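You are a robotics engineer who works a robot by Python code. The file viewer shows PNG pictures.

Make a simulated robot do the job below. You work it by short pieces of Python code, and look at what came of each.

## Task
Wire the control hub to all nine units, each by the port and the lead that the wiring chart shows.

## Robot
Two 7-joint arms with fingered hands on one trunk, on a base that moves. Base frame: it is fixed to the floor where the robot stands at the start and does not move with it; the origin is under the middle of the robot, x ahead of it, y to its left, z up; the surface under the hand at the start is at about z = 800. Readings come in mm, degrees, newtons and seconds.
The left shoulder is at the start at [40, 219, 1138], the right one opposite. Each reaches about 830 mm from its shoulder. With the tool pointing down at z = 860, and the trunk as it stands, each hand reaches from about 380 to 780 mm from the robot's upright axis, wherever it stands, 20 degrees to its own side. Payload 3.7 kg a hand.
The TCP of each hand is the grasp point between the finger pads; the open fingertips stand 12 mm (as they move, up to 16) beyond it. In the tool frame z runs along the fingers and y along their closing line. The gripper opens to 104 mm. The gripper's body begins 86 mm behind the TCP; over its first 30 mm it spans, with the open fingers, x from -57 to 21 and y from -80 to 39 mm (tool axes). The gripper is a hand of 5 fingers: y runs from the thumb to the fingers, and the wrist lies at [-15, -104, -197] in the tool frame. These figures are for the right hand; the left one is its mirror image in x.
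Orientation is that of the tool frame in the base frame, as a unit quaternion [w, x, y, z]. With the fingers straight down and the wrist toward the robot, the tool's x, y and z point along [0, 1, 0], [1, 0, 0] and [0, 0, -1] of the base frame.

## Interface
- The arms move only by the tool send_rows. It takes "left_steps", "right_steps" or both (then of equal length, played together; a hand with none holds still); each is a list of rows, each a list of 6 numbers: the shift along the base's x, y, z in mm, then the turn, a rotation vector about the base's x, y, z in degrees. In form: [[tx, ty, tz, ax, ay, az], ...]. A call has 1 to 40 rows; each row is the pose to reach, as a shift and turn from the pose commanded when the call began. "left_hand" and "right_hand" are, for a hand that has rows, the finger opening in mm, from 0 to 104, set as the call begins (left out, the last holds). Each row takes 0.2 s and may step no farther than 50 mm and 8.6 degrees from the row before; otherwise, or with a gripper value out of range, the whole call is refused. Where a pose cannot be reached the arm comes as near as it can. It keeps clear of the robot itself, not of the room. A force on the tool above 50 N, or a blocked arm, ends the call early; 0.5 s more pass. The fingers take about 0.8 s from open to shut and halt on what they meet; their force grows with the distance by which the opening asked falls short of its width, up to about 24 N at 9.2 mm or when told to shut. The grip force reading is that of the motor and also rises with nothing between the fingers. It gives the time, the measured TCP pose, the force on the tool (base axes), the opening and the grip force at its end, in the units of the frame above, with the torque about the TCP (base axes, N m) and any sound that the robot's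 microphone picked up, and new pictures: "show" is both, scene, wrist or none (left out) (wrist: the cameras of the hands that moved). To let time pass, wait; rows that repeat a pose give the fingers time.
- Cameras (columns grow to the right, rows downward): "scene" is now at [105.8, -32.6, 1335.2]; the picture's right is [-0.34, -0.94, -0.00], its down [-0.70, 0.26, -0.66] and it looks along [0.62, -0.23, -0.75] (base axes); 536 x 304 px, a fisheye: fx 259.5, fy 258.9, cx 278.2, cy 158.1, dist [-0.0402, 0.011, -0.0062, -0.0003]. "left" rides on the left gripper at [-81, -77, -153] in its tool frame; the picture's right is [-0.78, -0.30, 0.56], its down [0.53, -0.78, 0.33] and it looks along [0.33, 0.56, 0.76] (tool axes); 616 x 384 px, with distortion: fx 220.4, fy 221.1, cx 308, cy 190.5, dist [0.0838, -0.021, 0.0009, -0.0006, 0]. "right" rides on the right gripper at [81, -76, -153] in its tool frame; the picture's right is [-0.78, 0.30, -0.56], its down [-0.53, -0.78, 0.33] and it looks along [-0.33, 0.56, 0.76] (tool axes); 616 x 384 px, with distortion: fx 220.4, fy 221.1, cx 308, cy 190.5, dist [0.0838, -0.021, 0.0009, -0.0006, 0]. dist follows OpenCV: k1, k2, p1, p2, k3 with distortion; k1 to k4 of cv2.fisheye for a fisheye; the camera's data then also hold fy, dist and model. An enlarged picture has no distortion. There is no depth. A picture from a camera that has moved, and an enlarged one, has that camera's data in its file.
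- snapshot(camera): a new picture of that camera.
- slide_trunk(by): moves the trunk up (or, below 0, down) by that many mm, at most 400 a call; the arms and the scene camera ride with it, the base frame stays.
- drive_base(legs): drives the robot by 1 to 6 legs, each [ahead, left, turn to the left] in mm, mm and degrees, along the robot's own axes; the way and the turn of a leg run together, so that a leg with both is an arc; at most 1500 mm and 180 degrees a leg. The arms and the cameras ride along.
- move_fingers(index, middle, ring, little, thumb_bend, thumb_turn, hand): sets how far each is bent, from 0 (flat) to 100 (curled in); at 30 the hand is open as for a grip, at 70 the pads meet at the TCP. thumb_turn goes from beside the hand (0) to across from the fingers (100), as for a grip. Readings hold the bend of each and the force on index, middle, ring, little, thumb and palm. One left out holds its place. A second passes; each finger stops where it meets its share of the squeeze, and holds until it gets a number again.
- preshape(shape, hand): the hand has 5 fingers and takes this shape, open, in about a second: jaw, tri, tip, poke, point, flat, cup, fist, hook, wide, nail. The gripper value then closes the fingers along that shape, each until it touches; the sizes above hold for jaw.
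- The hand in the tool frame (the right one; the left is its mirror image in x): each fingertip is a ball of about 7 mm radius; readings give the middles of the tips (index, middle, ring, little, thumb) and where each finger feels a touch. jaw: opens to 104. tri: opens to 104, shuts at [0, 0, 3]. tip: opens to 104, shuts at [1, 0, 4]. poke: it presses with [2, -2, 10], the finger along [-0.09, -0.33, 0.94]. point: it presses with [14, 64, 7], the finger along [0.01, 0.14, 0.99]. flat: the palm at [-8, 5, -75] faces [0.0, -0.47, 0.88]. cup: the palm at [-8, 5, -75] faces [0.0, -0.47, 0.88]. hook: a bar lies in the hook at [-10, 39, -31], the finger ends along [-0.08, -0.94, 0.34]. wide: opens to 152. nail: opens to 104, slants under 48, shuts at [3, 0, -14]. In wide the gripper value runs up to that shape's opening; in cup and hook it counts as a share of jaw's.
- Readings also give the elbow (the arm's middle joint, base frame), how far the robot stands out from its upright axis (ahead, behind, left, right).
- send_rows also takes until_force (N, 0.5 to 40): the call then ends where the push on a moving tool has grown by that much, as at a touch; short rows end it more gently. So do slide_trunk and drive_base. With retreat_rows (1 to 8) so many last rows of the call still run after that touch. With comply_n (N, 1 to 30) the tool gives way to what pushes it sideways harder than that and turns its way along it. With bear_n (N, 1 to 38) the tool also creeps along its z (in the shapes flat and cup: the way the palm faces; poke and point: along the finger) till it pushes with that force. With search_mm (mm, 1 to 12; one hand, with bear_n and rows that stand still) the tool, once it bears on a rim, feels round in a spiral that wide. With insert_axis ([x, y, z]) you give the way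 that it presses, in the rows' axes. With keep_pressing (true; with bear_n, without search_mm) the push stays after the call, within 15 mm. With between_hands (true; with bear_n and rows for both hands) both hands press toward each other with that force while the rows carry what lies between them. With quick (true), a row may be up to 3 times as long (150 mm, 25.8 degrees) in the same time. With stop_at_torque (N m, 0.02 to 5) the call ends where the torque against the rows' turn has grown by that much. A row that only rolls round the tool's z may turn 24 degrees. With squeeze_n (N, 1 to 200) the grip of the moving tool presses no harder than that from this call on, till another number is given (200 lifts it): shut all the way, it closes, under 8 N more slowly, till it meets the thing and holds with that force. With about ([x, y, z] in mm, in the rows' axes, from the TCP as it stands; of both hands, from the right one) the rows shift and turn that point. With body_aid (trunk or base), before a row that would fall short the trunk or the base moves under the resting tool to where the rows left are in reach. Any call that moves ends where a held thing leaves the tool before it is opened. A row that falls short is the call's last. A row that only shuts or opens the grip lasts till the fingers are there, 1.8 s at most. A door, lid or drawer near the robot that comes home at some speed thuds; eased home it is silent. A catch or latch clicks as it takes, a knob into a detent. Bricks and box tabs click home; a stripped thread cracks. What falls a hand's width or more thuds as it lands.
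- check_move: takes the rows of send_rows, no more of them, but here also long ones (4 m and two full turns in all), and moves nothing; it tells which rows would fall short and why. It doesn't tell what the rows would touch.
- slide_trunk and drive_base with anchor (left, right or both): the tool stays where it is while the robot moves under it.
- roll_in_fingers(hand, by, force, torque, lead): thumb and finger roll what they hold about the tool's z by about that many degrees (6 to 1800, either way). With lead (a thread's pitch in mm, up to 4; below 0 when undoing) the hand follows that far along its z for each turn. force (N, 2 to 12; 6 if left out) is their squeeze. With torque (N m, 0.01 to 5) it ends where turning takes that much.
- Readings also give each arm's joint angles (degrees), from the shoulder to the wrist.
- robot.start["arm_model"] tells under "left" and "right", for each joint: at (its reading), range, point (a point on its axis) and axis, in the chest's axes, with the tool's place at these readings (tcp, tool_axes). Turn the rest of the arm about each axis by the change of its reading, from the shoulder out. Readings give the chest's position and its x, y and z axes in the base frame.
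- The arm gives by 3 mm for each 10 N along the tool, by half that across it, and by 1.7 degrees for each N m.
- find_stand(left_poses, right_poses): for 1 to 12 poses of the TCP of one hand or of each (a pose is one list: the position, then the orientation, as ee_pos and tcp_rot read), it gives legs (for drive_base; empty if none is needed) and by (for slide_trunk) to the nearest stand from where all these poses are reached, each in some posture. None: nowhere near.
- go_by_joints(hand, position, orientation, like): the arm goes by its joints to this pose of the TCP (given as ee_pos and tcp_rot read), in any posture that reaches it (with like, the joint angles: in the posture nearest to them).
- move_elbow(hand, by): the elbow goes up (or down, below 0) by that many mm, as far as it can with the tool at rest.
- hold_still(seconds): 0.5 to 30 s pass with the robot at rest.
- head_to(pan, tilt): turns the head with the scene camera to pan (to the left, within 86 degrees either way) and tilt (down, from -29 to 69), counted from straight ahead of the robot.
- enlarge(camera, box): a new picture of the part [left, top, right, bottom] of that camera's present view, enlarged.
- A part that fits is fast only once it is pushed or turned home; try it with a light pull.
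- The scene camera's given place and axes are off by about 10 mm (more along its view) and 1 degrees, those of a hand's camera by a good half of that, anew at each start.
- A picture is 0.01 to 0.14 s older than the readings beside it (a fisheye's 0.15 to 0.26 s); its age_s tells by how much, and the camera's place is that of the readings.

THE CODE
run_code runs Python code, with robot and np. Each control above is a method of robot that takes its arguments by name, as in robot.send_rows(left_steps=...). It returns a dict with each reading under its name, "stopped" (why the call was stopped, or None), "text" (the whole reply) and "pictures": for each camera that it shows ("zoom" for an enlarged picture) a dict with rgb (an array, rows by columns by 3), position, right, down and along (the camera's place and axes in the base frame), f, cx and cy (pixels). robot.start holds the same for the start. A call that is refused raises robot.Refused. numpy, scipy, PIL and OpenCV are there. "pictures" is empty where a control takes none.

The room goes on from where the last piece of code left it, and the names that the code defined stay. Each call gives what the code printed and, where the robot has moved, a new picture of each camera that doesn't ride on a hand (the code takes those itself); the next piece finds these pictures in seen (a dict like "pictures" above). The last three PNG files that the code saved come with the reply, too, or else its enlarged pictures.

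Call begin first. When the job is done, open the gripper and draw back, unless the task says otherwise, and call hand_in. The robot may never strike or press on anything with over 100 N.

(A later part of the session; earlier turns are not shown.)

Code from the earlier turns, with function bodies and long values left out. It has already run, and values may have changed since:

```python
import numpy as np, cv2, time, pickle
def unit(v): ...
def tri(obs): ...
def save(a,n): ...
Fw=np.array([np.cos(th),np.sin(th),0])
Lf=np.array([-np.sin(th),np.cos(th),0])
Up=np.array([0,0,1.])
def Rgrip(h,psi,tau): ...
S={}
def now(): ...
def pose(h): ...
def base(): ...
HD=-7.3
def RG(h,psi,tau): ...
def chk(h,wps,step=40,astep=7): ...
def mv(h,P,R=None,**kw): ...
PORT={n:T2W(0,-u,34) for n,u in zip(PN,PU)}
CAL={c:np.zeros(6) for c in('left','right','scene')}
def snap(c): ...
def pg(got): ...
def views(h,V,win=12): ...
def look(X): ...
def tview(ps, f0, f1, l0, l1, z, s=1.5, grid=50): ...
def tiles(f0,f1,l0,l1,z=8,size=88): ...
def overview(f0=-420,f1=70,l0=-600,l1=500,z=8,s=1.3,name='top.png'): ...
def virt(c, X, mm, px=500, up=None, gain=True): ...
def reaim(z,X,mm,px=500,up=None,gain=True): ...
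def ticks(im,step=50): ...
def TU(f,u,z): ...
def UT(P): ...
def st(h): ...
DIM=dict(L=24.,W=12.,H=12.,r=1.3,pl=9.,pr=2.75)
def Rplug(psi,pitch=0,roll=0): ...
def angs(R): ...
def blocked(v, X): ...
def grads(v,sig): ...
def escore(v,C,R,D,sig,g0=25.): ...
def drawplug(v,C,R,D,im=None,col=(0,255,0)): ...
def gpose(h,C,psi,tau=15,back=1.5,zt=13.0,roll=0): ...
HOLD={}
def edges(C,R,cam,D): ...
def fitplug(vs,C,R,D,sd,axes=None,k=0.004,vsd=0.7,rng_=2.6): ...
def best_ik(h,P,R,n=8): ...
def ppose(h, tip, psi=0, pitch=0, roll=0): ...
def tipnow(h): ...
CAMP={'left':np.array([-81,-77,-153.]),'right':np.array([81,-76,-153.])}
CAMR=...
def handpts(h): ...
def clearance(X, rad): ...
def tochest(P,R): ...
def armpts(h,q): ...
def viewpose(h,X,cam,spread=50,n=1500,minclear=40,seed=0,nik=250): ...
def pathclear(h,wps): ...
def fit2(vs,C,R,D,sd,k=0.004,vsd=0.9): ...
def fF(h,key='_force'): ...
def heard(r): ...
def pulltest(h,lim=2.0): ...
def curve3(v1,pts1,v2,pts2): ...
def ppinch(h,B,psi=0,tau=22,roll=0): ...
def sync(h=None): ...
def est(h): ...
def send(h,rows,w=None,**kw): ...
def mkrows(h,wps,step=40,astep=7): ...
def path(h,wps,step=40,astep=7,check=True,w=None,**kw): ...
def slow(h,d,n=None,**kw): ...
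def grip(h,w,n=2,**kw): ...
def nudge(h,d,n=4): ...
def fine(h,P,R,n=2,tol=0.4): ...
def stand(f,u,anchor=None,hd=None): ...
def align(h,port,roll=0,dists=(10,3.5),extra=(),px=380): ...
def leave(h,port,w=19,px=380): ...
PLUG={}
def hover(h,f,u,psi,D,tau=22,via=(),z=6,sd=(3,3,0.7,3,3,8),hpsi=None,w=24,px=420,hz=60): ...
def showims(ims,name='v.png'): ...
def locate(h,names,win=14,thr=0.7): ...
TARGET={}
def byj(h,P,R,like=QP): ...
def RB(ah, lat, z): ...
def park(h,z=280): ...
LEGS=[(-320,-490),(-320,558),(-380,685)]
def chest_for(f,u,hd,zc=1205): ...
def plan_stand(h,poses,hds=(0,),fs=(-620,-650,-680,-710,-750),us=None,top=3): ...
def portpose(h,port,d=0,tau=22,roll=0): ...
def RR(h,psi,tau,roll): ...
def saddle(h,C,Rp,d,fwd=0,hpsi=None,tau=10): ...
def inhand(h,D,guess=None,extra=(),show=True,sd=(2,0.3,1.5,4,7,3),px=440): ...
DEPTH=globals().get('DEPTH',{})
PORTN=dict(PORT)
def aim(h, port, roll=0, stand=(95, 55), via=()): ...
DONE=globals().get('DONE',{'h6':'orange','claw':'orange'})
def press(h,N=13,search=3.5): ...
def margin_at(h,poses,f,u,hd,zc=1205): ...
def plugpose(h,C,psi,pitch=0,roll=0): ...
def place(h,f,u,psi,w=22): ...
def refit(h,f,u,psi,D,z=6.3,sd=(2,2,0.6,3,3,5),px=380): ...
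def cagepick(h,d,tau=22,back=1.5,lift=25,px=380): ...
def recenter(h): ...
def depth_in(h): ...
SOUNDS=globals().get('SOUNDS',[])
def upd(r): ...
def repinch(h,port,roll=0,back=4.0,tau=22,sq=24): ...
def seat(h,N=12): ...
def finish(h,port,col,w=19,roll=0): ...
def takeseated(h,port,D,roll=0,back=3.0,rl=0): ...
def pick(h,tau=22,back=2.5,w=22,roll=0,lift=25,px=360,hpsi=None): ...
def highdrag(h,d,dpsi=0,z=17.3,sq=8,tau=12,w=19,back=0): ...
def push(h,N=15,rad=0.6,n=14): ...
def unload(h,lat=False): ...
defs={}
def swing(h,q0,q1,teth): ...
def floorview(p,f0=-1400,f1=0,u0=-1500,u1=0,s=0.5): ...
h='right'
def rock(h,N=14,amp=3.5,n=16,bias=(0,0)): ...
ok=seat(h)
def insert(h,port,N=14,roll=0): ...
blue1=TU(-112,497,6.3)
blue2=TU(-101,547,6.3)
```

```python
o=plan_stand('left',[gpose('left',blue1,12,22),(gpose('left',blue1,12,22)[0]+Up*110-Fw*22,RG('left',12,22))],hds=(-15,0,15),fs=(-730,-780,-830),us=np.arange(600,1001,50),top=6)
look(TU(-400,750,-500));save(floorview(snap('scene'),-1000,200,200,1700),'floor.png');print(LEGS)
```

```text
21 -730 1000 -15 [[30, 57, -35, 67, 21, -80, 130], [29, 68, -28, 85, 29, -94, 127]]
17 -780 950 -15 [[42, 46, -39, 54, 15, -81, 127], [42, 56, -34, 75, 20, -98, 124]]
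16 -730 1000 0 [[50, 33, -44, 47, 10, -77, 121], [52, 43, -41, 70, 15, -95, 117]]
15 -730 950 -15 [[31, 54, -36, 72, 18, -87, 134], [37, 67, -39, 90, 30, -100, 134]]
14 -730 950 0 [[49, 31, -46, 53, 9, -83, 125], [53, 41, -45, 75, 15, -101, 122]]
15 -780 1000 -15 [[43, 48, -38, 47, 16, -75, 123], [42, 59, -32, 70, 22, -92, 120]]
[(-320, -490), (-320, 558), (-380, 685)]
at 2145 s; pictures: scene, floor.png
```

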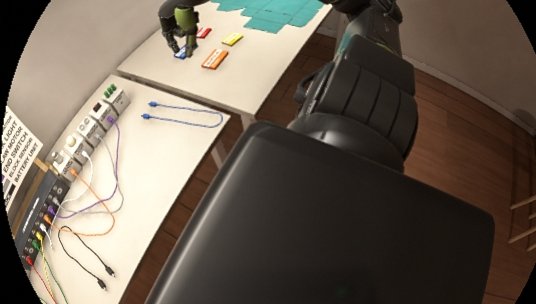

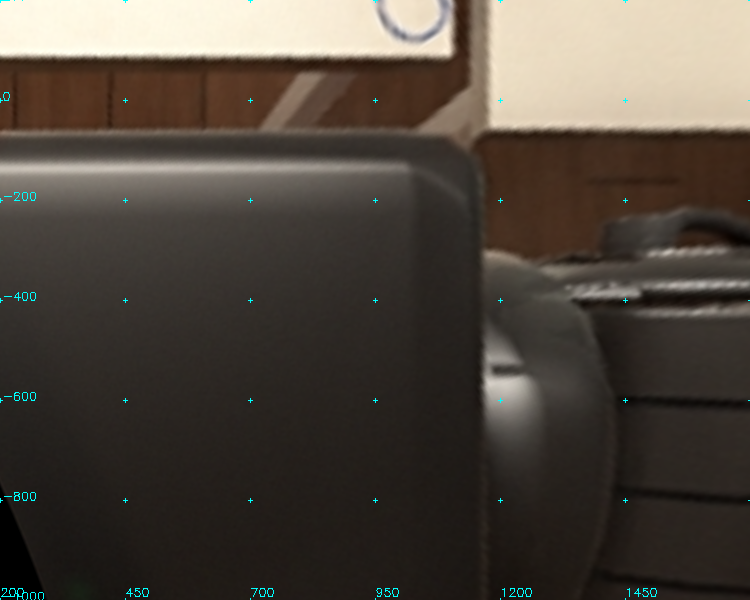

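```python
stand(-820,250,hd=HD);stand(-820,560,hd=HD)
r=upd(robot.head_to(pan=-70,tilt=35));p=snap('scene');save(floorview(p,-1800,200,700,2300,0.4),'floor.png');print(S['stands out'])
```

```text
base [-818.36  252.9 ] 0.4
base [-822.36  557.62] 0.1
[416.0, 330.0, 559.0, 606.0]
at 2151 s; pictures: scene, floor.png
```

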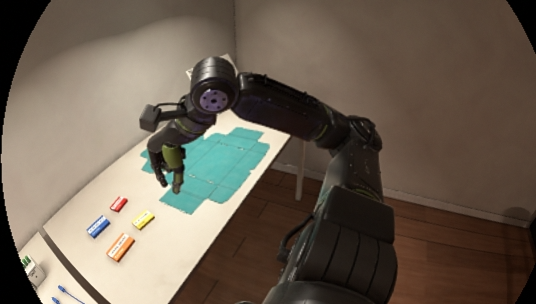

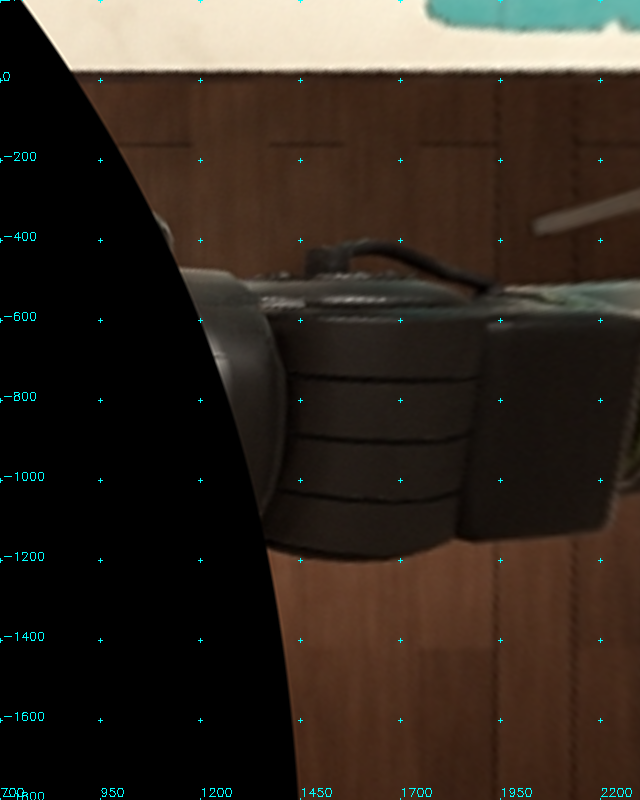

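```python
stand(-815,990,hd=HD);stand(-735,990,hd=HD-15);look(TU(-180,500,0))
h='left'
P,R=gpose(h,blue1,12,22)
byj(h,P+Up*190-Fw*50,RG(h,0,22),like=[35,70,-35,95,30,-92,125]);now();st(h)
ims=hover(h,-112,497,9,DIM,z=6.3,sd=(4,4,0.7,4,3,6),px=360);showims(ims+[snap(h)['rgb']])
```

```text
base [-815.83  990.12] 0.3
base [-736.26  993.22] -15.4
left fuz [-164.18  497.58  202.56] F [-0.2, 0.1, -0.6] w 16.7 gf 0.1 ff [0.1, 0.0, 0.0, 0.0, 0.0, 0.1] q [ 22  85 -18  99  44 -93 120]
plug at [-115.31  499.04    6.04] [13.86 -0.71  0.26] [0.57] clear (56, 698)
left fuz [-136.45  501.71   72.46] F [-0.3, 0.2, 0.2] w 23.9 gf 0.0 ff [0.0, 0.1, 0.0, 0.1, 0.0, 0.1] q [ 27  67 -30  84  27 -90 128]
at 2165 s; pictures: scene, v.png
```

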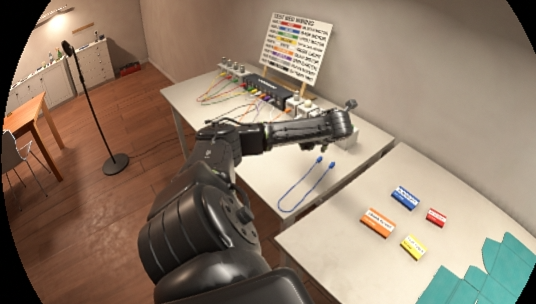

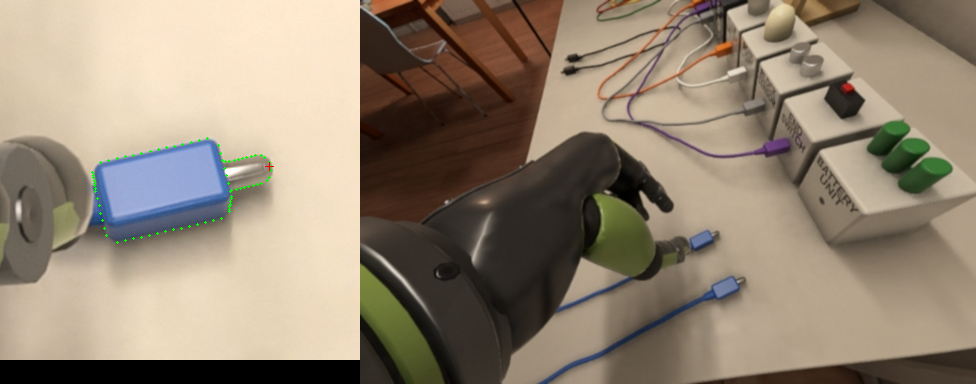

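```python
ims=pick(h,back=3,w=23,lift=30);showims(ims)
for tgt,psi,tau in [((-260,500,600),-30,22),((-260,520,600),-30,50),((-280,540,620),-50,40),((-260,500,560),-30,22)]:
    wps=[(TU(-150,490,150),RG(h,0,22)),(TU(-220,490,350),RG(h,-20,22)),(TU(*tgt),RG(h,psi,tau))]
    print(tgt,psi,tau,chk(h,wps)[:260])
```

```text
down at z 11.6 [0.8 0.4 2.2]
width 7.6 [12.2, 0.0, 0.0, 0.1, 14.3, 0.0]
in hand: pinch [-3.   0.2  3.3] angles [14.5  1.1  3.9] tip [-93.7 492.7  36.3] [0.73] depth -0.5 
(-260, 500, 600) -30 22 every row is in reach
(-260, 520, 600) -30 50 every row is in reach
(-280, 540, 620) -50 40 every row is in reach
(-260, 500, 560) -30 22 every row is in reach
at 2176 s; pictures: scene, v.png
```

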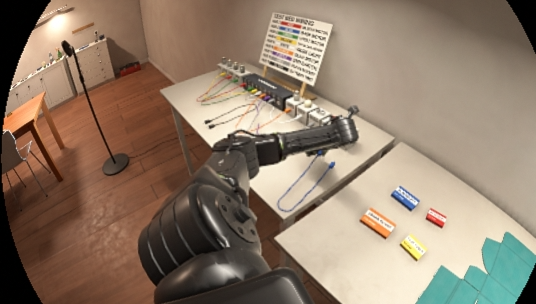

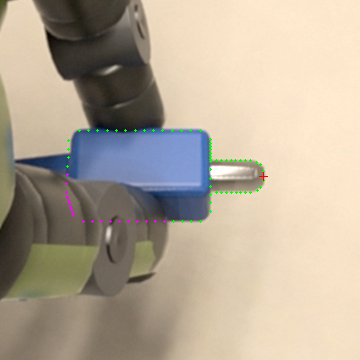

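```python
now();st(h)
path(h,[(TU(-150,490,150),RG(h,5,28)),(TU(-210,490,350),RG(h,-10,40))],step=20,astep=4,until_force=4);now();st(h)
look(TU(-220,500,200));im1=snap('scene')['rgb']
path(h,[(TU(-240,500,610),RG(h,-25,55))],step=20,astep=4,until_force=4);now();st(h)
look(TU(-240,500,280));showims([im1,snap(h)['rgb']])
```

```text
left fuz [-119.56  499.77   41.46] F [-0.5, 0.1, 0.4] w 6.5 gf 11.2 ff [10.1, 0.1, 0.0, 0.0, 10.2, 0.0] q [ 32  59 -31  74  22 -90 128]
left fuz [-210.57  490.64  348.66] F [-0.4, -0.1, -1.4] w 7.5 gf 11.1 ff [10.6, 0.0, 0.0, 0.0, 10.5, 0.0] q [ 34 126 -38 114  66 -56 130]
left fuz [-242.19  501.25  609.86] F [-0.7, 1.2, 0.2] w 8.1 gf 10.3 ff [10.9, 0.0, 0.0, 0.1, 10.9, 0.1] q [ 40 130 -13  88 103 -62  88]
at 2204 s; pictures: scene, v.png
```

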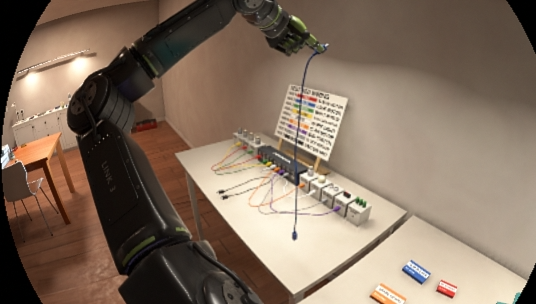

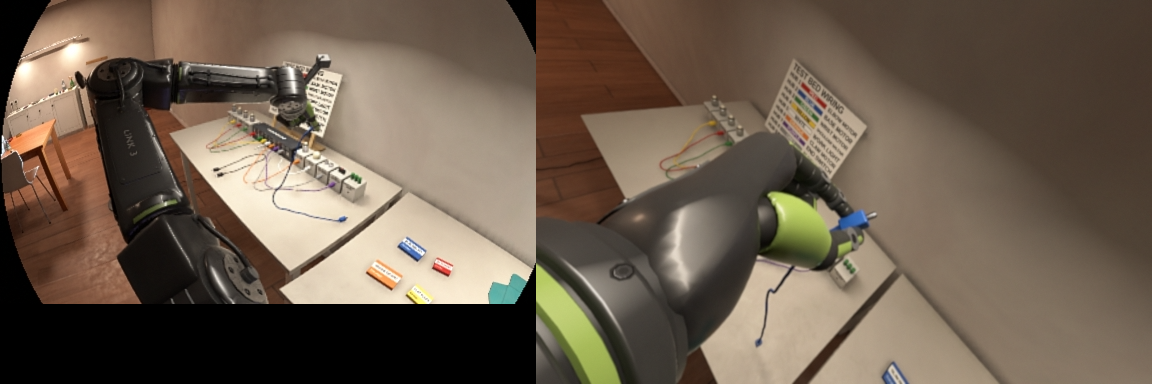

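```python
ps=snap('scene');pl=snap('left')
def bluepts(p,box):
    im=p['rgb'].astype(int);x0,y0,x1,y1=box;m=((im[...,2]-im[...,0])>25)[y0:y1,x0:x1];ys,xs=np.nonzero(m);i=ys>=ys.max()-1
    return np.array([xs[i].mean()+x0,ys[i].mean()+y0])
a=bluepts(ps,(280,200,310,260));b=bluepts(pl,(205,320,245,360));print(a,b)
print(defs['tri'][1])
try:
    X=tri([(ps,a),(pl,b)]);print(X)
except Exception as e: print(e)
```

```text
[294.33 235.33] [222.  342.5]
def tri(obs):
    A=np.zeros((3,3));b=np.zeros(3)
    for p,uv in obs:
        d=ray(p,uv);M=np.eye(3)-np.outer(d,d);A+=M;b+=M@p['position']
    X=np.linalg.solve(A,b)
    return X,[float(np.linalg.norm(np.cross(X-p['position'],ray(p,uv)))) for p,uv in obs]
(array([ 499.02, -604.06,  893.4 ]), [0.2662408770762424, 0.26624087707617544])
at 2204 s; pictures: none, as the robot has not moved
```

```python
print(UT(X[0]))
stand(-810,985,hd=HD-15)
stand(-810,420,hd=HD-15);upd(robot.hold_still(seconds=1.0));now();st(h);look(TU(-300,-80,250));showims([snap(h)['rgb']])
```

```text
[-277.54  487.87   93.06]
base [-807.04  982.43] -15.3
base [-808.4   419.21] -15.6
left fuz [-313.26  -67.94  610.06] F [0.0, 0.7, -0.4] w 8.0 gf 11.1 ff [10.7, 0.0, 0.0, 0.0, 10.7, 0.0] q [ 40 131 -12  88 103 -62  88]
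at 2213 s; pictures: scene, v.png
```

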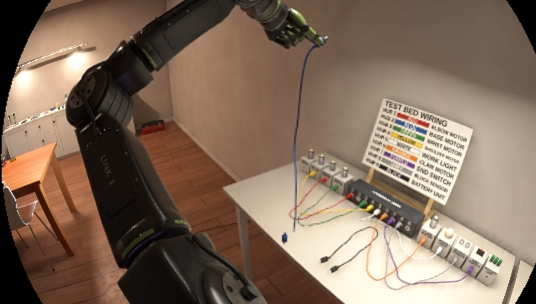

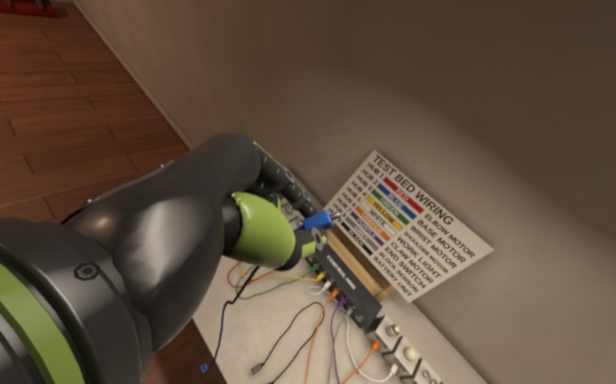

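```python
stand(-765,410,hd=HD-15);upd(robot.hold_still(seconds=4.0));now();st(h)
stand(-720,200,anchor=h,hd=HD-5);now();st(h)
upd(robot.hold_still(seconds=3.0));look(TU(-300,-120,200))
wps=[(TU(-272,-80,525),RG(h,-25,55)),(TU(-275,-130,440),RG(h,-25,50)),(TU(-275,-230,330),RG(h,-15,40)),(TU(-250,-340,220),RG(h,-5,30)),(TU(-170,-410,140),RG(h,0,22))]
print(chk(h,wps,20,4));showims([snap(h)['rgb']])
```

```text
base [-766.49  408.  ] -15.6
left fuz [-271.47  -77.33  610.46] F [0.3, 0.1, -0.2] w 8.0 gf 11.0 ff [10.6, 0.0, 0.1, 0.1, 10.6, 0.1] q [ 40 131 -12  88 103 -62  88]
base [-720.04  204.95] -5.1
left fuz [-270.45  -74.02  608.76] F [0.2, 0.4, -0.3] w 7.8 gf 10.3 ff [10.4, 0.0, 0.0, 0.1, 10.4, 0.1] q [ 20 147  16 110 108 -59 123]
every row is in reach
at 2234 s; pictures: scene, v.png
```

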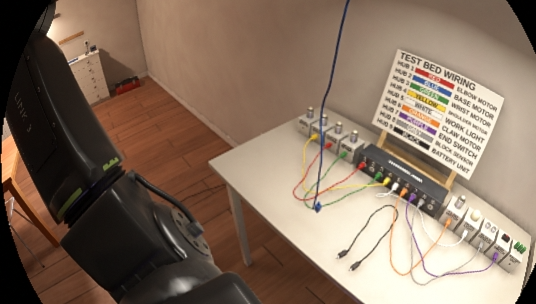

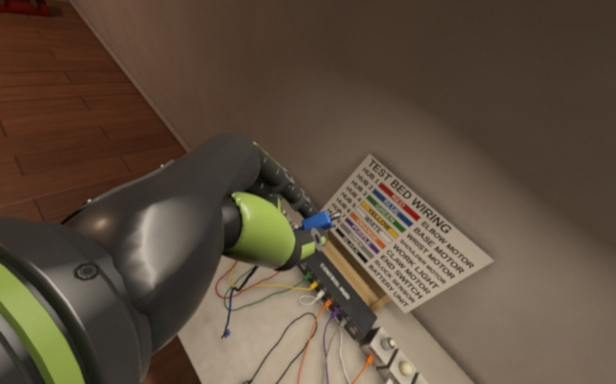

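```python
path(h,[(TU(-268,-80,515),RG(h,-25,55))],step=10,astep=4,until_force=4);upd(robot.hold_still(seconds=1.5));now();im1=snap('scene')['rgb']
path(h,[(TU(-270,-140,470),RG(h,-25,52))],step=10,astep=4,until_force=4);upd(robot.hold_still(seconds=1.0));now();st(h);showims([im1,snap(h)['rgb']])
```

```text
left fuz [-270.38 -140.43  468.96] F [-0.4, 0.3, -0.3] w 8.0 gf 10.9 ff [11.0, 0.0, 0.0, 0.0, 11.0, 0.0] q [ 28 119   4 129  78 -68 132]
at 2250 s; pictures: scene, v.png
```

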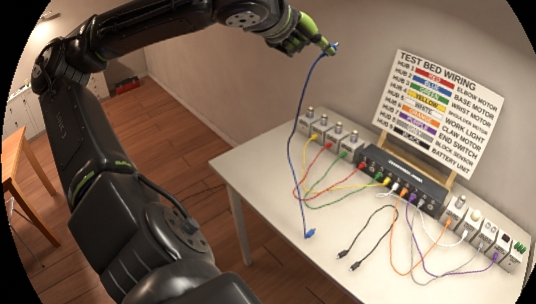

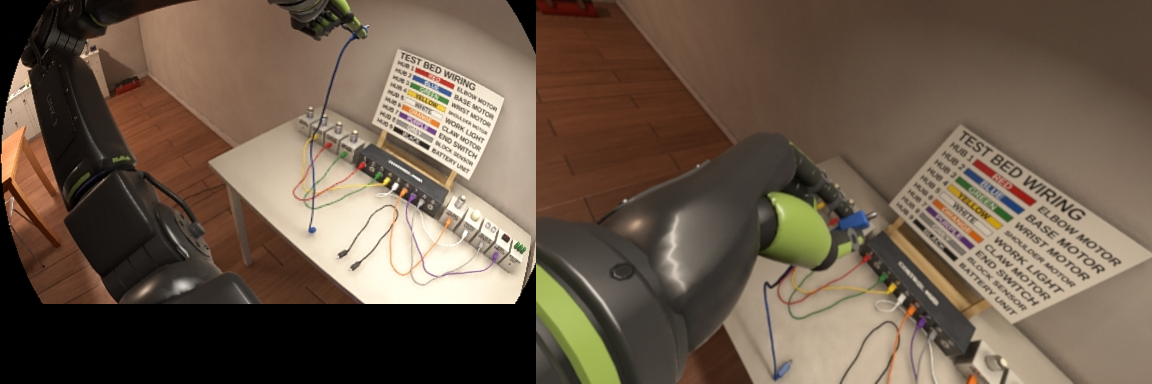

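```python
path(h,[(TU(-255,-240,360),RG(h,-15,42)),(TU(-235,-330,230),RG(h,-5,30))],step=12,astep=4,until_force=4);now();st(h)
stand(-680,-20,anchor=h,hd=HD);now();st(h);look(TU(-220,-230,0))
```

```text
left fuz [-235.69 -330.09  230.16] F [0.0, 0.0, 0.2] w 8.0 gf 10.7 ff [10.5, 0.0, 0.0, 0.0, 10.6, 0.0] q [ 15 103 -22 111  53 -70 129]
base [-680.72  -18.71] 0.1
left fuz [-234.36 -328.81  230.46] F [0.0, 0.6, 0.0] w 7.2 gf 10.4 ff [10.4, 0.1, 0.0, 0.0, 10.4, 0.0] q [  87   60  -84  132   49 -116  155]
at 2273 s; pictures: scene
```

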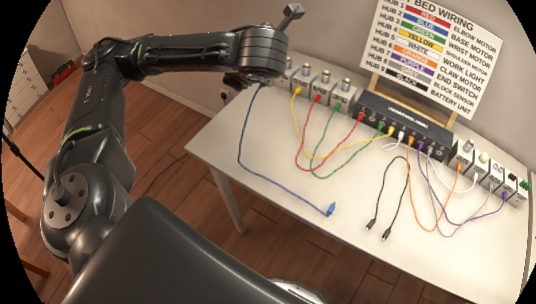

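```python
path(h,[(TU(-150,-415,130),RG(h,-3,22))],step=12,astep=4,until_force=4);now();st(h)
stand(-645,-85,anchor=h,hd=HD);now();st(h)
ims=inhand(h,DIM,show=False,px=360,sd=(3,0.3,2,4,15,6));showims(ims+[snap(h)['rgb']])
P,R=ppose(h,PORT['base']-Fw*85+Up*6);P2,R2=ppose(h,PORT['base']+Fw*9);print(chk(h,[(P,R),(P2,R2)],12,4))
```

```text
left fuz [-151.9  -415.81  129.46] F [0.4, -0.3, 0.5] w 8.2 gf 11.0 ff [10.8, 0.0, 0.0, 0.0, 10.8, 0.0] q [ 79  60 -90 103  42 -94 140]
base [-644.67  -86.02] 0.3
left fuz [-151.6  -416.84  131.16] F [-0.7, -0.1, 0.6] w 7.9 gf 11.4 ff [10.5, 0.0, 0.0, 0.0, 10.6, 0.1] q [  80   55  -91  114   44 -104  151]
in hand: pinch [-3.6  0.8  3.4] angles [-0.2  2.3  4.6] tip [-124.5 -414.9  125.5] [0.68] depth +2.2 
every row is in reach
at 2283 s; pictures: scene, v.png
```

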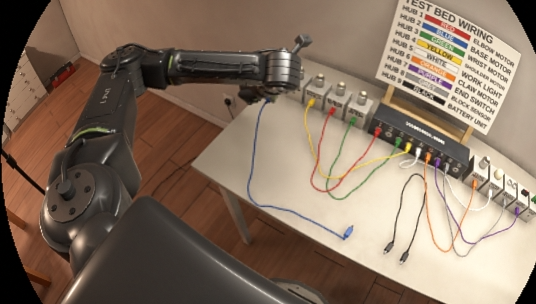

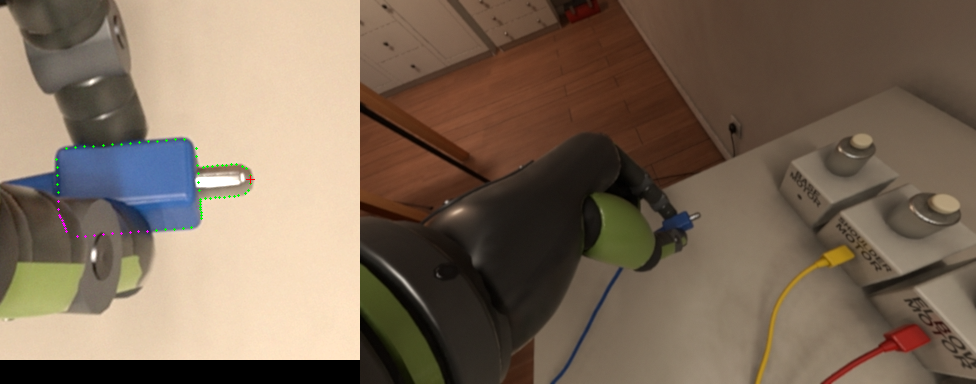

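```python
ims=aim(h,'base',roll=0,stand=(85,55))
ims+=align(h,'base',roll=0,dists=(12,6,3.5),px=360);st(h);showims(ims)
```

```text
holes {'base': [-0.9, 0.7]}
holes {'base': [-1.6, -0.0]}
shift [-1.23  0.32]
left fuz [ -52.58 -426.58   43.96] F [0.5, 0.3, 0.0] w 7.9 gf 10.6 ff [10.5, 0.1, 0.1, 0.0, 10.6, 0.0] q [ 73  41 -93  81  40 -88 142]
in hand: pinch [-3.1  0.1  4. ] angles [0.1 0.2 4.9] tip [ -26.1 -425.5   36.8] [0.64] depth -0.5 
in hand: pinch [-2.9 -1.   3. ] angles [0.5 0.5 3.1] tip [ -13.7 -423.9   37. ] [0.6] depth -1.2 
in hand: pinch [-3.2  0.7  4. ] angles [-0.7 -0.2  5.1] tip [  -7.8 -423.3   34.8] [0.53] depth +1.0 
in hand: pinch [-3.4 -0.3  5.7] angles [0.8 0.2 5.3] tip [  -4.1 -425.8   36. ] [0.51] depth -1.6 
tip minus port [-3.34 -1.58 -1.46]
left fuz [ -30.96 -424.36   44.46] F [-0.5, -0.3, 0.7] w 7.9 gf 11.1 ff [10.4, 0.0, 0.1, 0.0, 10.6, 0.0] q [ 75  37 -94  74  41 -86 140]
at 2294 s; pictures: scene, v.png
```

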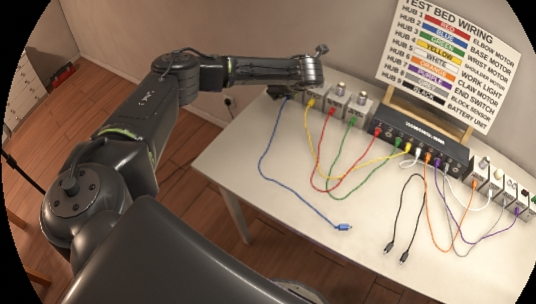

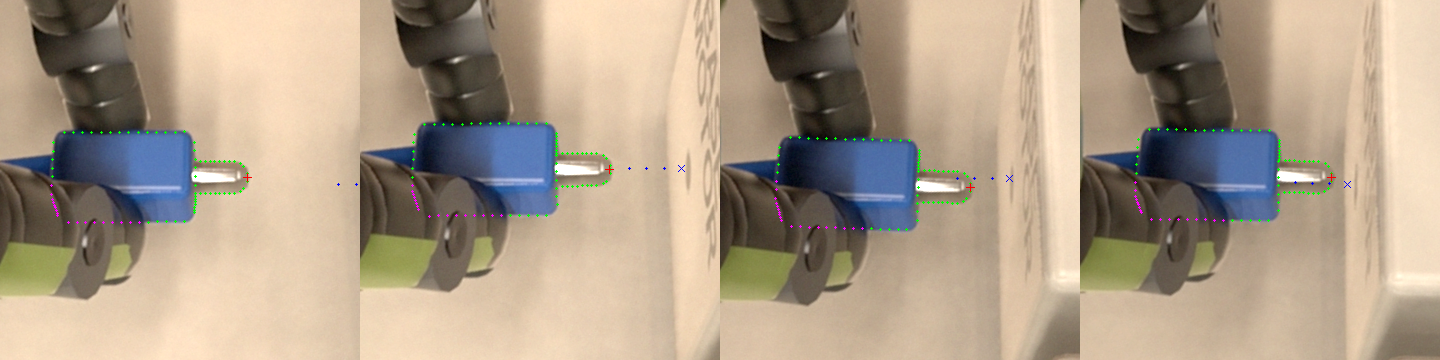

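```python
slow(h,-Up*1.6,n=2)
ims=finish(h,'base','blue',w=19,roll=0);showims(ims)
```

```text
first touch, depth 2.6 [-3.   0.8 -0.8]
press: the held thing left the tool; the commanded p [] went [ 5.63 -4.06  3.5 ] of 6.4 F [0.5 1.2 0.5] t 13.2 grip 0.0
unload [ 0.1 -0.   0.1]
depth 8.0
rock None went [ 9.97  0.24 -0.5 ] F [-13.8  -0.2   1.5]
unload [-0.2 -0.1 -0. ] depth 17.3
rock None went [2.97 0.2  0.13] F [-15.5   0.7   0.1]
unload [-1.2  0.  -0.3] depth 16.8
in hand: pinch [-1.5  0.9 10. ] angles [ 7.5 -1.6  3.8] tip [   9.1 -429.4   41.9] [0.14] depth +1.5 
free plug [-4.67  0.4   1.06] [ 2.9  -4.59  4.73] [0.23]
[0.0, 0.0, 0.1, 0.0, 0.0, 0.1] [0.2 0.3 0.6]
rock None went [13.02 -5.77 -2.79] F [-13.9  -4.   -0.2]
unload [-0.7  0.1 -0.4] depth 17.9
NOT FINISHED
at 2337 s; pictures: scene, v.png
```

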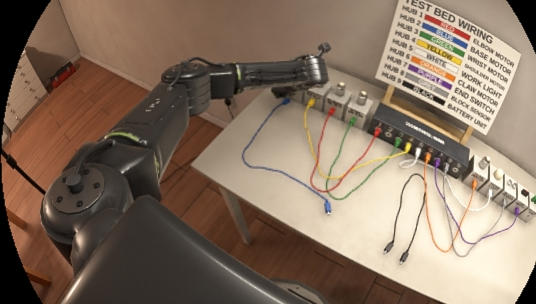

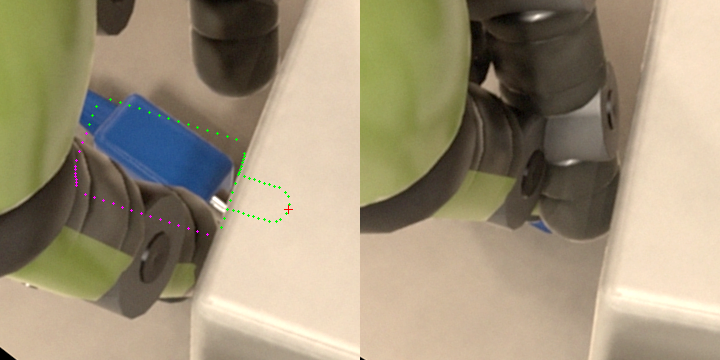

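```python
slow(h,-Fw*10+Up*6,n=4);grip(h,24,n=3,squeeze_n=24)
mv(h,est(h)[0]-Fw*50+Up*45,RG(h,0,22),step=12);now();st(h)
def held(h): return min(S[h+'_finger forces'][0],S[h+'_finger forces'][4])>3 and S[h+'_width']>3
def insert(h,port,N=14,roll=0):
    n0=len(SOUNDS);snapped=lambda:any('snap' in s[1] for s in SOUNDS[n0:]);ims=[]
    r=send(h,[[0]*6]*9,bear_n=4,insert_axis=Fw.tolist());d=depth_in(h);print('first touch, depth',round(d,1),fF(h))
    if snapped(): return True,ims
    if not held(h): print('LOST');return False,ims
    if d<4:
        press(h,N=N,search=3.5)
        if snapped(): return True,ims
        if not held(h): print('LOST');return False,ims
        print('unload',unload(h,lat=True));d=depth_in(h);print('depth',round(d,1))
        if snapped(): return True,ims
        if d<2.5: print('not in the hole');return False,ims
    for k in range(2):
        rock(h,N,3.5)
        if snapped(): return True,ims
        if not held(h): print('LOST');return False,ims
        print('unload',unload(h,lat=True),'depth',round(depth_in(h),1))
        if snapped(): return True,ims
    return False,ims
PORT.update(PORTN);out,_=locate(h,['base'])
showims([virt(h,TU(-25,-425,10),60,460)['rgb'],snap(h)['rgb']])
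save(tview(tiles(-380,60,50,540,6),-380,60,50,540,6,1.8),'top.png')
```

```text
left fuz [ -69.14 -425.37   91.46] F [0.3, 0.1, -0.3] w 22.4 gf 0.1 ff [0.0, 0.1, 0.1, 0.1, 0.1, 0.0] q [ 71  44 -83  90  37 -97 142]
holes {'base': [-2.4, -1.1]}
at 2344 s; pictures: scene, v.png, top.png
```

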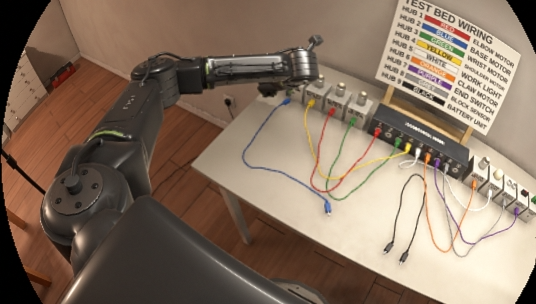

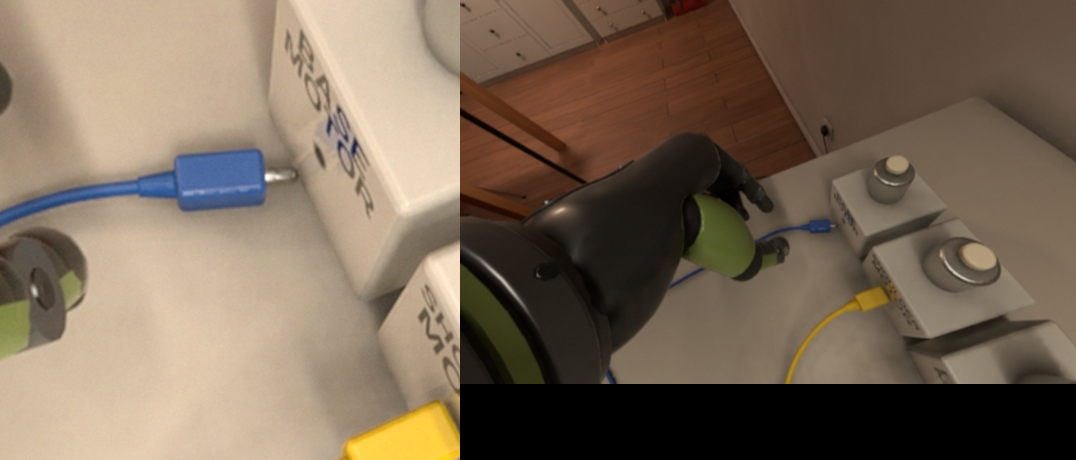

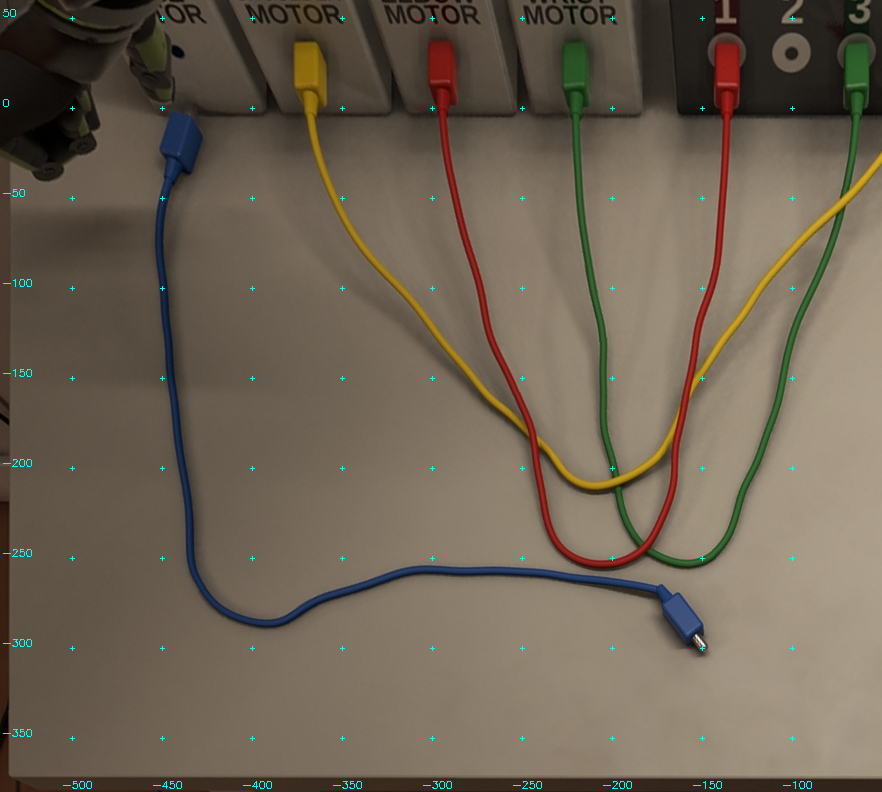

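```python
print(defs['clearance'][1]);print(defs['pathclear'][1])
fts={}
for w in (24,16,10):
    grip(h,w,n=3);a=[]
    for i in range(3): upd(robot.hold_still(seconds=0.5));a.append(np.array(S[h+'_fingertips'])[[0,4]])
    print(w,S[h+'_width'],np.round(np.mean(a,0),1).tolist())
grip(h,24,n=3)
ims=hover(h,-21,-440,-22,DIM,z=6.3,sd=(4,4,0.7,6,3,8),px=360,hpsi=-12);showims(ims)
C,Rp,D=PLUG[h]
for hp in (-22,-12):
  for tau in (22,30):
    P,R=gpose(h,C-Rp[:,0]*4,hp,tau,0,12.0);print(hp,tau,pathclear(h,[(P+Up*24,R),(P,R)]),chk(h,[(P,R)])[:100])
```

```text
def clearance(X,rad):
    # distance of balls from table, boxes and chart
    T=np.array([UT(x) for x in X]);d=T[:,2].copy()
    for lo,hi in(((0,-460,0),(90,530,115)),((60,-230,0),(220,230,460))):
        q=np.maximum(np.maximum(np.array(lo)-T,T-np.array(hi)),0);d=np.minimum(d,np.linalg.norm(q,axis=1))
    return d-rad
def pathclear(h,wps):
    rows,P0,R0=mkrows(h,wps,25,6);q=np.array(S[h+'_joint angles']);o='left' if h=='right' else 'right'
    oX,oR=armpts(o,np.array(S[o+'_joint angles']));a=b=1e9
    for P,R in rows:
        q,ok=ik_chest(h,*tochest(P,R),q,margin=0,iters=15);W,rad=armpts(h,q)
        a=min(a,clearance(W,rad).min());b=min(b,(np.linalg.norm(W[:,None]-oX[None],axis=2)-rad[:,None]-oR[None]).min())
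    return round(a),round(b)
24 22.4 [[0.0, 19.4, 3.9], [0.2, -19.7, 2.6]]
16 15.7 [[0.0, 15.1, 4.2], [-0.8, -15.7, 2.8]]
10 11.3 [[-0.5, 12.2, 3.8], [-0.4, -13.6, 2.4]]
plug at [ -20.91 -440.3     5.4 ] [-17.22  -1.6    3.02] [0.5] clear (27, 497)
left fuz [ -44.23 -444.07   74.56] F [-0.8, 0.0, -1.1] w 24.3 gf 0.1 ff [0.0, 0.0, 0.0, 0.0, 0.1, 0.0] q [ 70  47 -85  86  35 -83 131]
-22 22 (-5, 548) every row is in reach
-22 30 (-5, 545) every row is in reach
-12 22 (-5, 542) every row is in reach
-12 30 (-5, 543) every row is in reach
at 2354 s; pictures: scene, v.png
```

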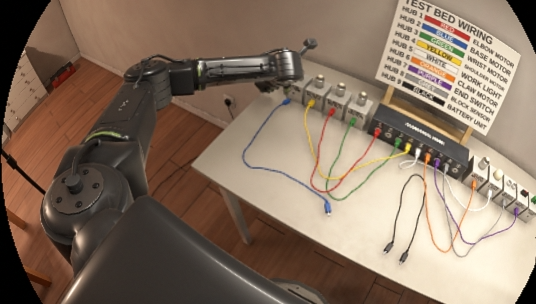

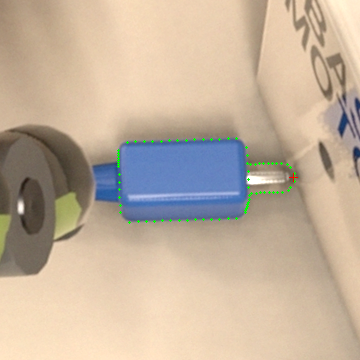

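```python
def boxclear(h,P,R):
    hp=handpts(h);X=P+hp[:,:3]@R.T;T=np.array([UT(x) for x in X]);q=np.maximum(np.maximum(np.array((0,-460,0))-T,T-np.array((90,530,115))),0)
    return round((np.linalg.norm(q,axis=1)-hp[:,3]).min(),1)
for hp in (-17,-10):
    P,R=gpose(h,C-Rp[:,0]*4,hp,22,0,12.0);print(hp,boxclear(h,P,R),boxclear(h,P+Up*24,R))
print(boxclear(h,*portpose(h,'base',0)))
for rl in (-2,2):
    P,R=gpose(h,C,-17,22,0,12.0,rl);ft=np.array([[0,19.4,3.9],[0.2,-19.7,2.6]]);print(rl,[UT(P+R@f)[2].round(1) for f in ft])
```

```text
-17 6.4 6.4
-10 8.7 8.7
0.9
-2 [np.float64(7.6), np.float64(10.0)]
2 [np.float64(8.9), np.float64(8.7)]
at 2354 s; pictures: none, as the robot has not moved
```

```python
ims=pick(h,back=3.5,w=22,roll=2,lift=3)
mv(h,est(h)[0]-Fw*25+Up*30,step=6,until_force=4);now();st(h)
ims+=inhand(h,DIM,show=False,px=360);showims(ims)
```

```text
down at z 12.5 [-0.5  0.1  2. ]
width 9.0 [10.3, 0.0, 0.0, 0.1, 10.9, 0.0]
in hand: pinch [-1.3 -0.2  4.2] angles [-21.7   0.6   5.7] tip [  -2.4 -432.2    7.6] [0.53] depth +0.7 
left fuz [ -50.8  -441.32   44.36] F [0.0, 0.5, -0.4] w 8.8 gf 10.8 ff [10.4, 0.0, 0.0, 0.0, 10.3, 0.0] q [ 66  48 -85  87  29 -78 130]
in hand: pinch [-3.3 -0.9  4.2] angles [-18.4   0.3   6.4] tip [ -25.1 -432.2   37.7] [0.64] depth -2.0
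at 2366 s; pictures: scene, v.png
```

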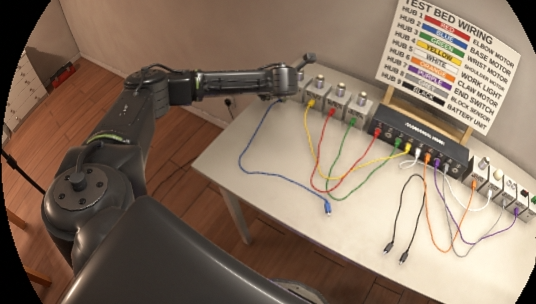

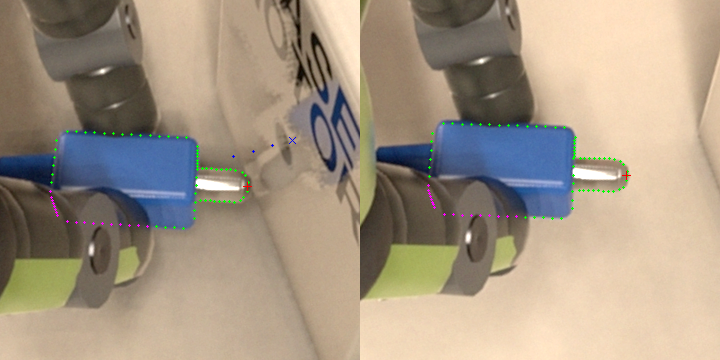

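```python
P,R=est(h);mv(h,TU(-75,-438,22),R,step=8,until_force=4)
def probe(h,zs):
    out=[]
    for z in zs:
        r,F=nudge(h,Up*(z-UT(est(h)[0])[2]),n=4);out.append((z,round(UT(pose(h)[0])[2],1),round(F[2],1)))
        if F[2]>5: break
    print(out);return out
probe(h,[15,14,13,12,11,10,9,8])
slow(h,Up*1.5,n=2);grip(h,17,n=3);slow(h,Up*2,n=2);sync(h)
probe(h,[13,12,11,10,9,8,7,6]);now();showims([virt(h,pose(h)[0],34,360)['rgb'],virt('scene',pose(h)[0],50,360)['rgb']])
```

```text
[(15, np.float64(15.7), np.float64(-0.1)), (14, np.float64(13.1), np.float64(-0.0)), (13, np.float64(12.6), np.float64(-0.3)), (12, np.float64(12.7), np.float64(-0.2)), (11, np.float64(12.1), np.float64(1.4)), (10, np.float64(11.8), np.float64(3.8)), (9, np.float64(11.7), np.float64(3.8)), (8, np.float64(11.7), np.float64(5.7))]
[(13, np.float64(11.9), np.float64(1.0)), (12, np.float64(12.0), np.float64(2.0)), (11, np.float64(11.9), np.float64(4.3)), (10, np.float64(12.8), np.float64(5.5))]
at 2384 s; pictures: scene, v.png
```

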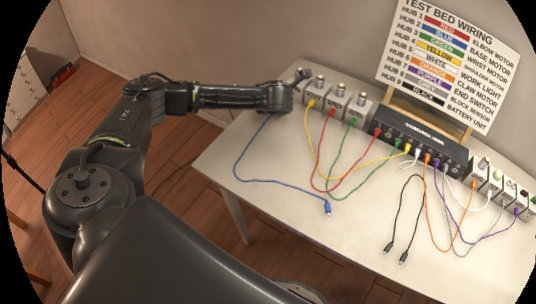

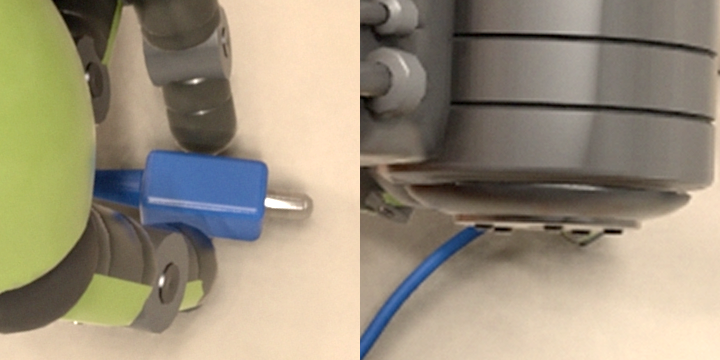

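```python
r,F=nudge(h,Up*1.0,n=3);print(F)
g=HOLD[h][:2];grip(h,0,n=5,squeeze_n=24);print(S[h+'_width'],S[h+'_finger forces'],UT(pose(h)[0]))
slow(h,Up*30,n=6,until_force=5);now()
def setheight(h,hgt=5.6):
    # slide the in-hand estimate along the camera ray till the TCP is hgt above the plug's axis
    c,r,D=HOLD[h];cam=CAMP[h]+CAMR[h]@CAL[h][:3];d=unit(c-cam);t=(-hgt-c@r[:,2])/(d@r[:,2]);c=c+d*t
    HOLD[h]=(c,r,D);DEPTH[h]=[np.linalg.norm(c-cam)]*12;return round(t,1)
ims=inhand(h,DIM,g,show=False,px=360,sd=(2.5,0.3,1.5,4,7,5));print('ray shift',setheight(h))
def align2(h,port,roll=0,dists=(12,6,3.5),hgt=5.6,px=360):
    D=HOLD[h][2];ims=[];cs=[]
    for d in dists:
        P,R=ppose(h,PORT[port]-Fw*d,roll=roll)
        r=mv(h,P,R,step=4,astep=1.5,until_force=5)
        if r['stopped']: raise RuntimeError('touched while lining up')
        now();ims+=inhand(h,D,show=False,sd=(1.2,0.3,1.0,4,5,6),px=px);setheight(h,hgt)
        c,r_,_=HOLD[h];cs.append(c+r_[:,0]*(12+D['pl']));tip=np.mean(cs,0);HOLD[h]=(tip-r_[:,0]*(12+D['pl']),r_,D)
    c,r_,D=HOLD[h];P,R=est(h);e=UT(P+R@(c+r_[:,0]*(12+D['pl'])))-UT(PORT[port]);print('tip minus port',e,'tips in tool',np.round(cs,1).tolist())
    if np.hypot(e[1],e[2])>0.4: slow(h,Lf*e[1]-Up*e[2],n=2)
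    print('TCP',UT(est(h)[0]),UT(pose(h)[0]))
    return ims
aim(h,'base',roll=0,stand=(70,50));setheight(h)
ims+=align2(h,'base');showims(ims)
```

```text
[-0.8 -0.3  3.8]
8.4 [22.0, 0.1, 0.0, 0.1, 24.5, 0.0] [ -75.79 -436.98   12.36]
in hand: pinch [-2.4 -0.3  3.5] angles [-17.2   0.7   6.7] tip [ -51.  -427.9   34.7] [0.67] depth -0.3 
ray shift -1.0
holes {'base': [-1.5, -0.1]}
holes {'base': [-0.7, 0.0]}
shift [-1.09 -0.04]
left fuz [ -51.17 -425.51   42.96] F [0.7, -0.1, 0.3] w 9.7 gf 11.1 ff [9.9, 0.0, 0.0, 0.1, 9.8, 0.0] q [ 65  39 -81  80  32 -91 140]
in hand: pinch [-4.3  0.1  3.6] angles [1.1 0.9 3. ] tip [ -23.9 -425.6   37.4] [0.63] depth -0.6 
in hand: pinch [-2.1 -0.1  3.1] angles [-1.1 -0.7  5.6] tip [ -16.8 -424.4   36.2] [0.61] depth -0.4 
in hand: pinch [-2.   1.8  4.7] angles [-1.8 -0.6  2. ] tip [  -7.6 -423.5   35.1] [0.55] depth +2.8 
in hand: pinch [-4.1  1.1  2.3] angles [1.  0.2 4.8] tip [  -4.7 -424.9   36.4] [0.51] depth +1.1 
tip minus port [-3.44 -0.2  -0.25] tips in tool [[-20.8, -0.1, 14.2], [-20.7, -3.4, 14.5], [-22.5, -1.2, 15.1]]
TCP [ -29.74 -425.94   41.75] [ -31.3  -425.84   41.36]
at 2399 s; pictures: scene, v.png
```

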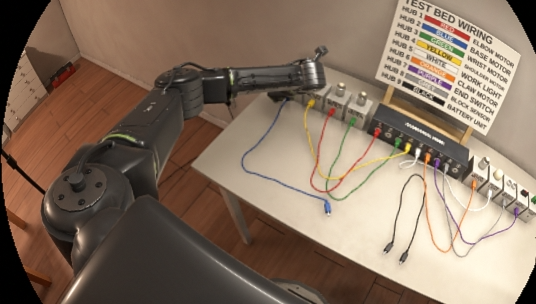

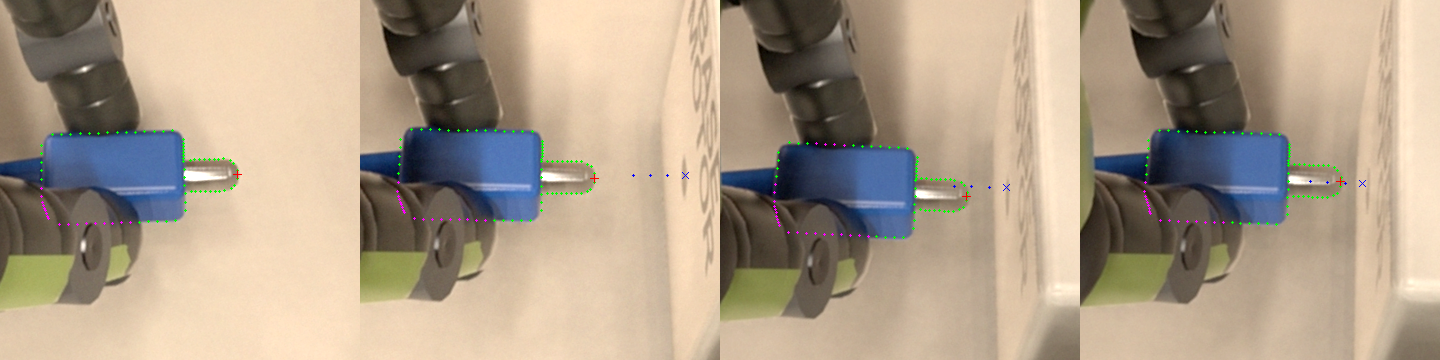

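```python
n0=len(SOUNDS)
r=send(h,[[0]*6]*9,bear_n=4,insert_axis=Fw.tolist());print('first touch',round(depth_in(h),1),fF(h))
ok=rock(h,12,3.0);print(ok,held(h),S[h+'_width']);print(unload(h),depth_in(h));now()
showims([virt(h,PORT['base']-Fw*10,30,400)['rgb']])
```

```text
first touch 4.4 [-2.4 -1.4  0.3]
rock None went [ 4.07 -0.5   0.3 ] F [-11.5   0.8   1.2]
False True 7.2
[ 0.2  2.2 -0.6] 4.706498027921667
at 2408 s; pictures: scene, v.png
```

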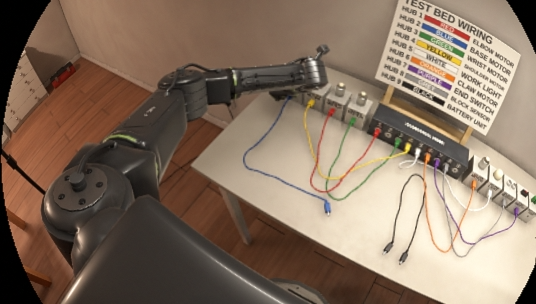

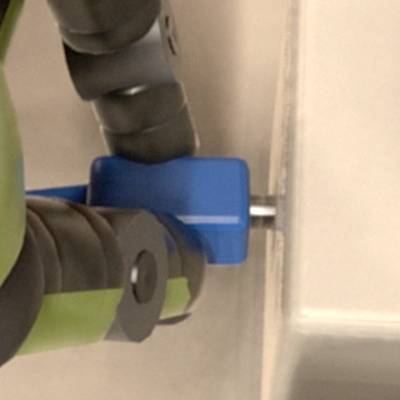

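```python
print(unload(h,lat=True))
ok=rock(h,15,3.0);print(ok,held(h),S[h+'_width']);print(unload(h),depth_in(h));now()
ims=[virt(h,PORT['base']-Fw*10,30,360)['rgb']]
if any('snap' in s[1] for s in SOUNDS[n0:]) and seat(h):
    ims+=leave(h,'base',w=19,px=360);DONE['base']='blue';TARGET[h]=None;print('DONE',len(DONE))
showims(ims)
```

```text
[ 0.3 -0.  -0. ]
   >> 2414.6 heard: snap
rock None went [ 9.03 -0.04 -0.72] F [-14.9   0.4   0.7]
True True 8.6
[ 0.8 -0.6 -2.4] 9.949539350479382
home: [ -13.28 -425.48   41.36] [-12.2  -0.3   1.9]
pull [ 3.9 -1.3 -0.7] at [ -16.3  -423.48   42.06]
rest [-0.8 -0.5 -0.1]
seated? [ 0.64 -0.13  0.18] [ 0.73 -1.76  3.48] [0.44] []
DONE 15
at 2434 s; pictures: scene, v.png
```

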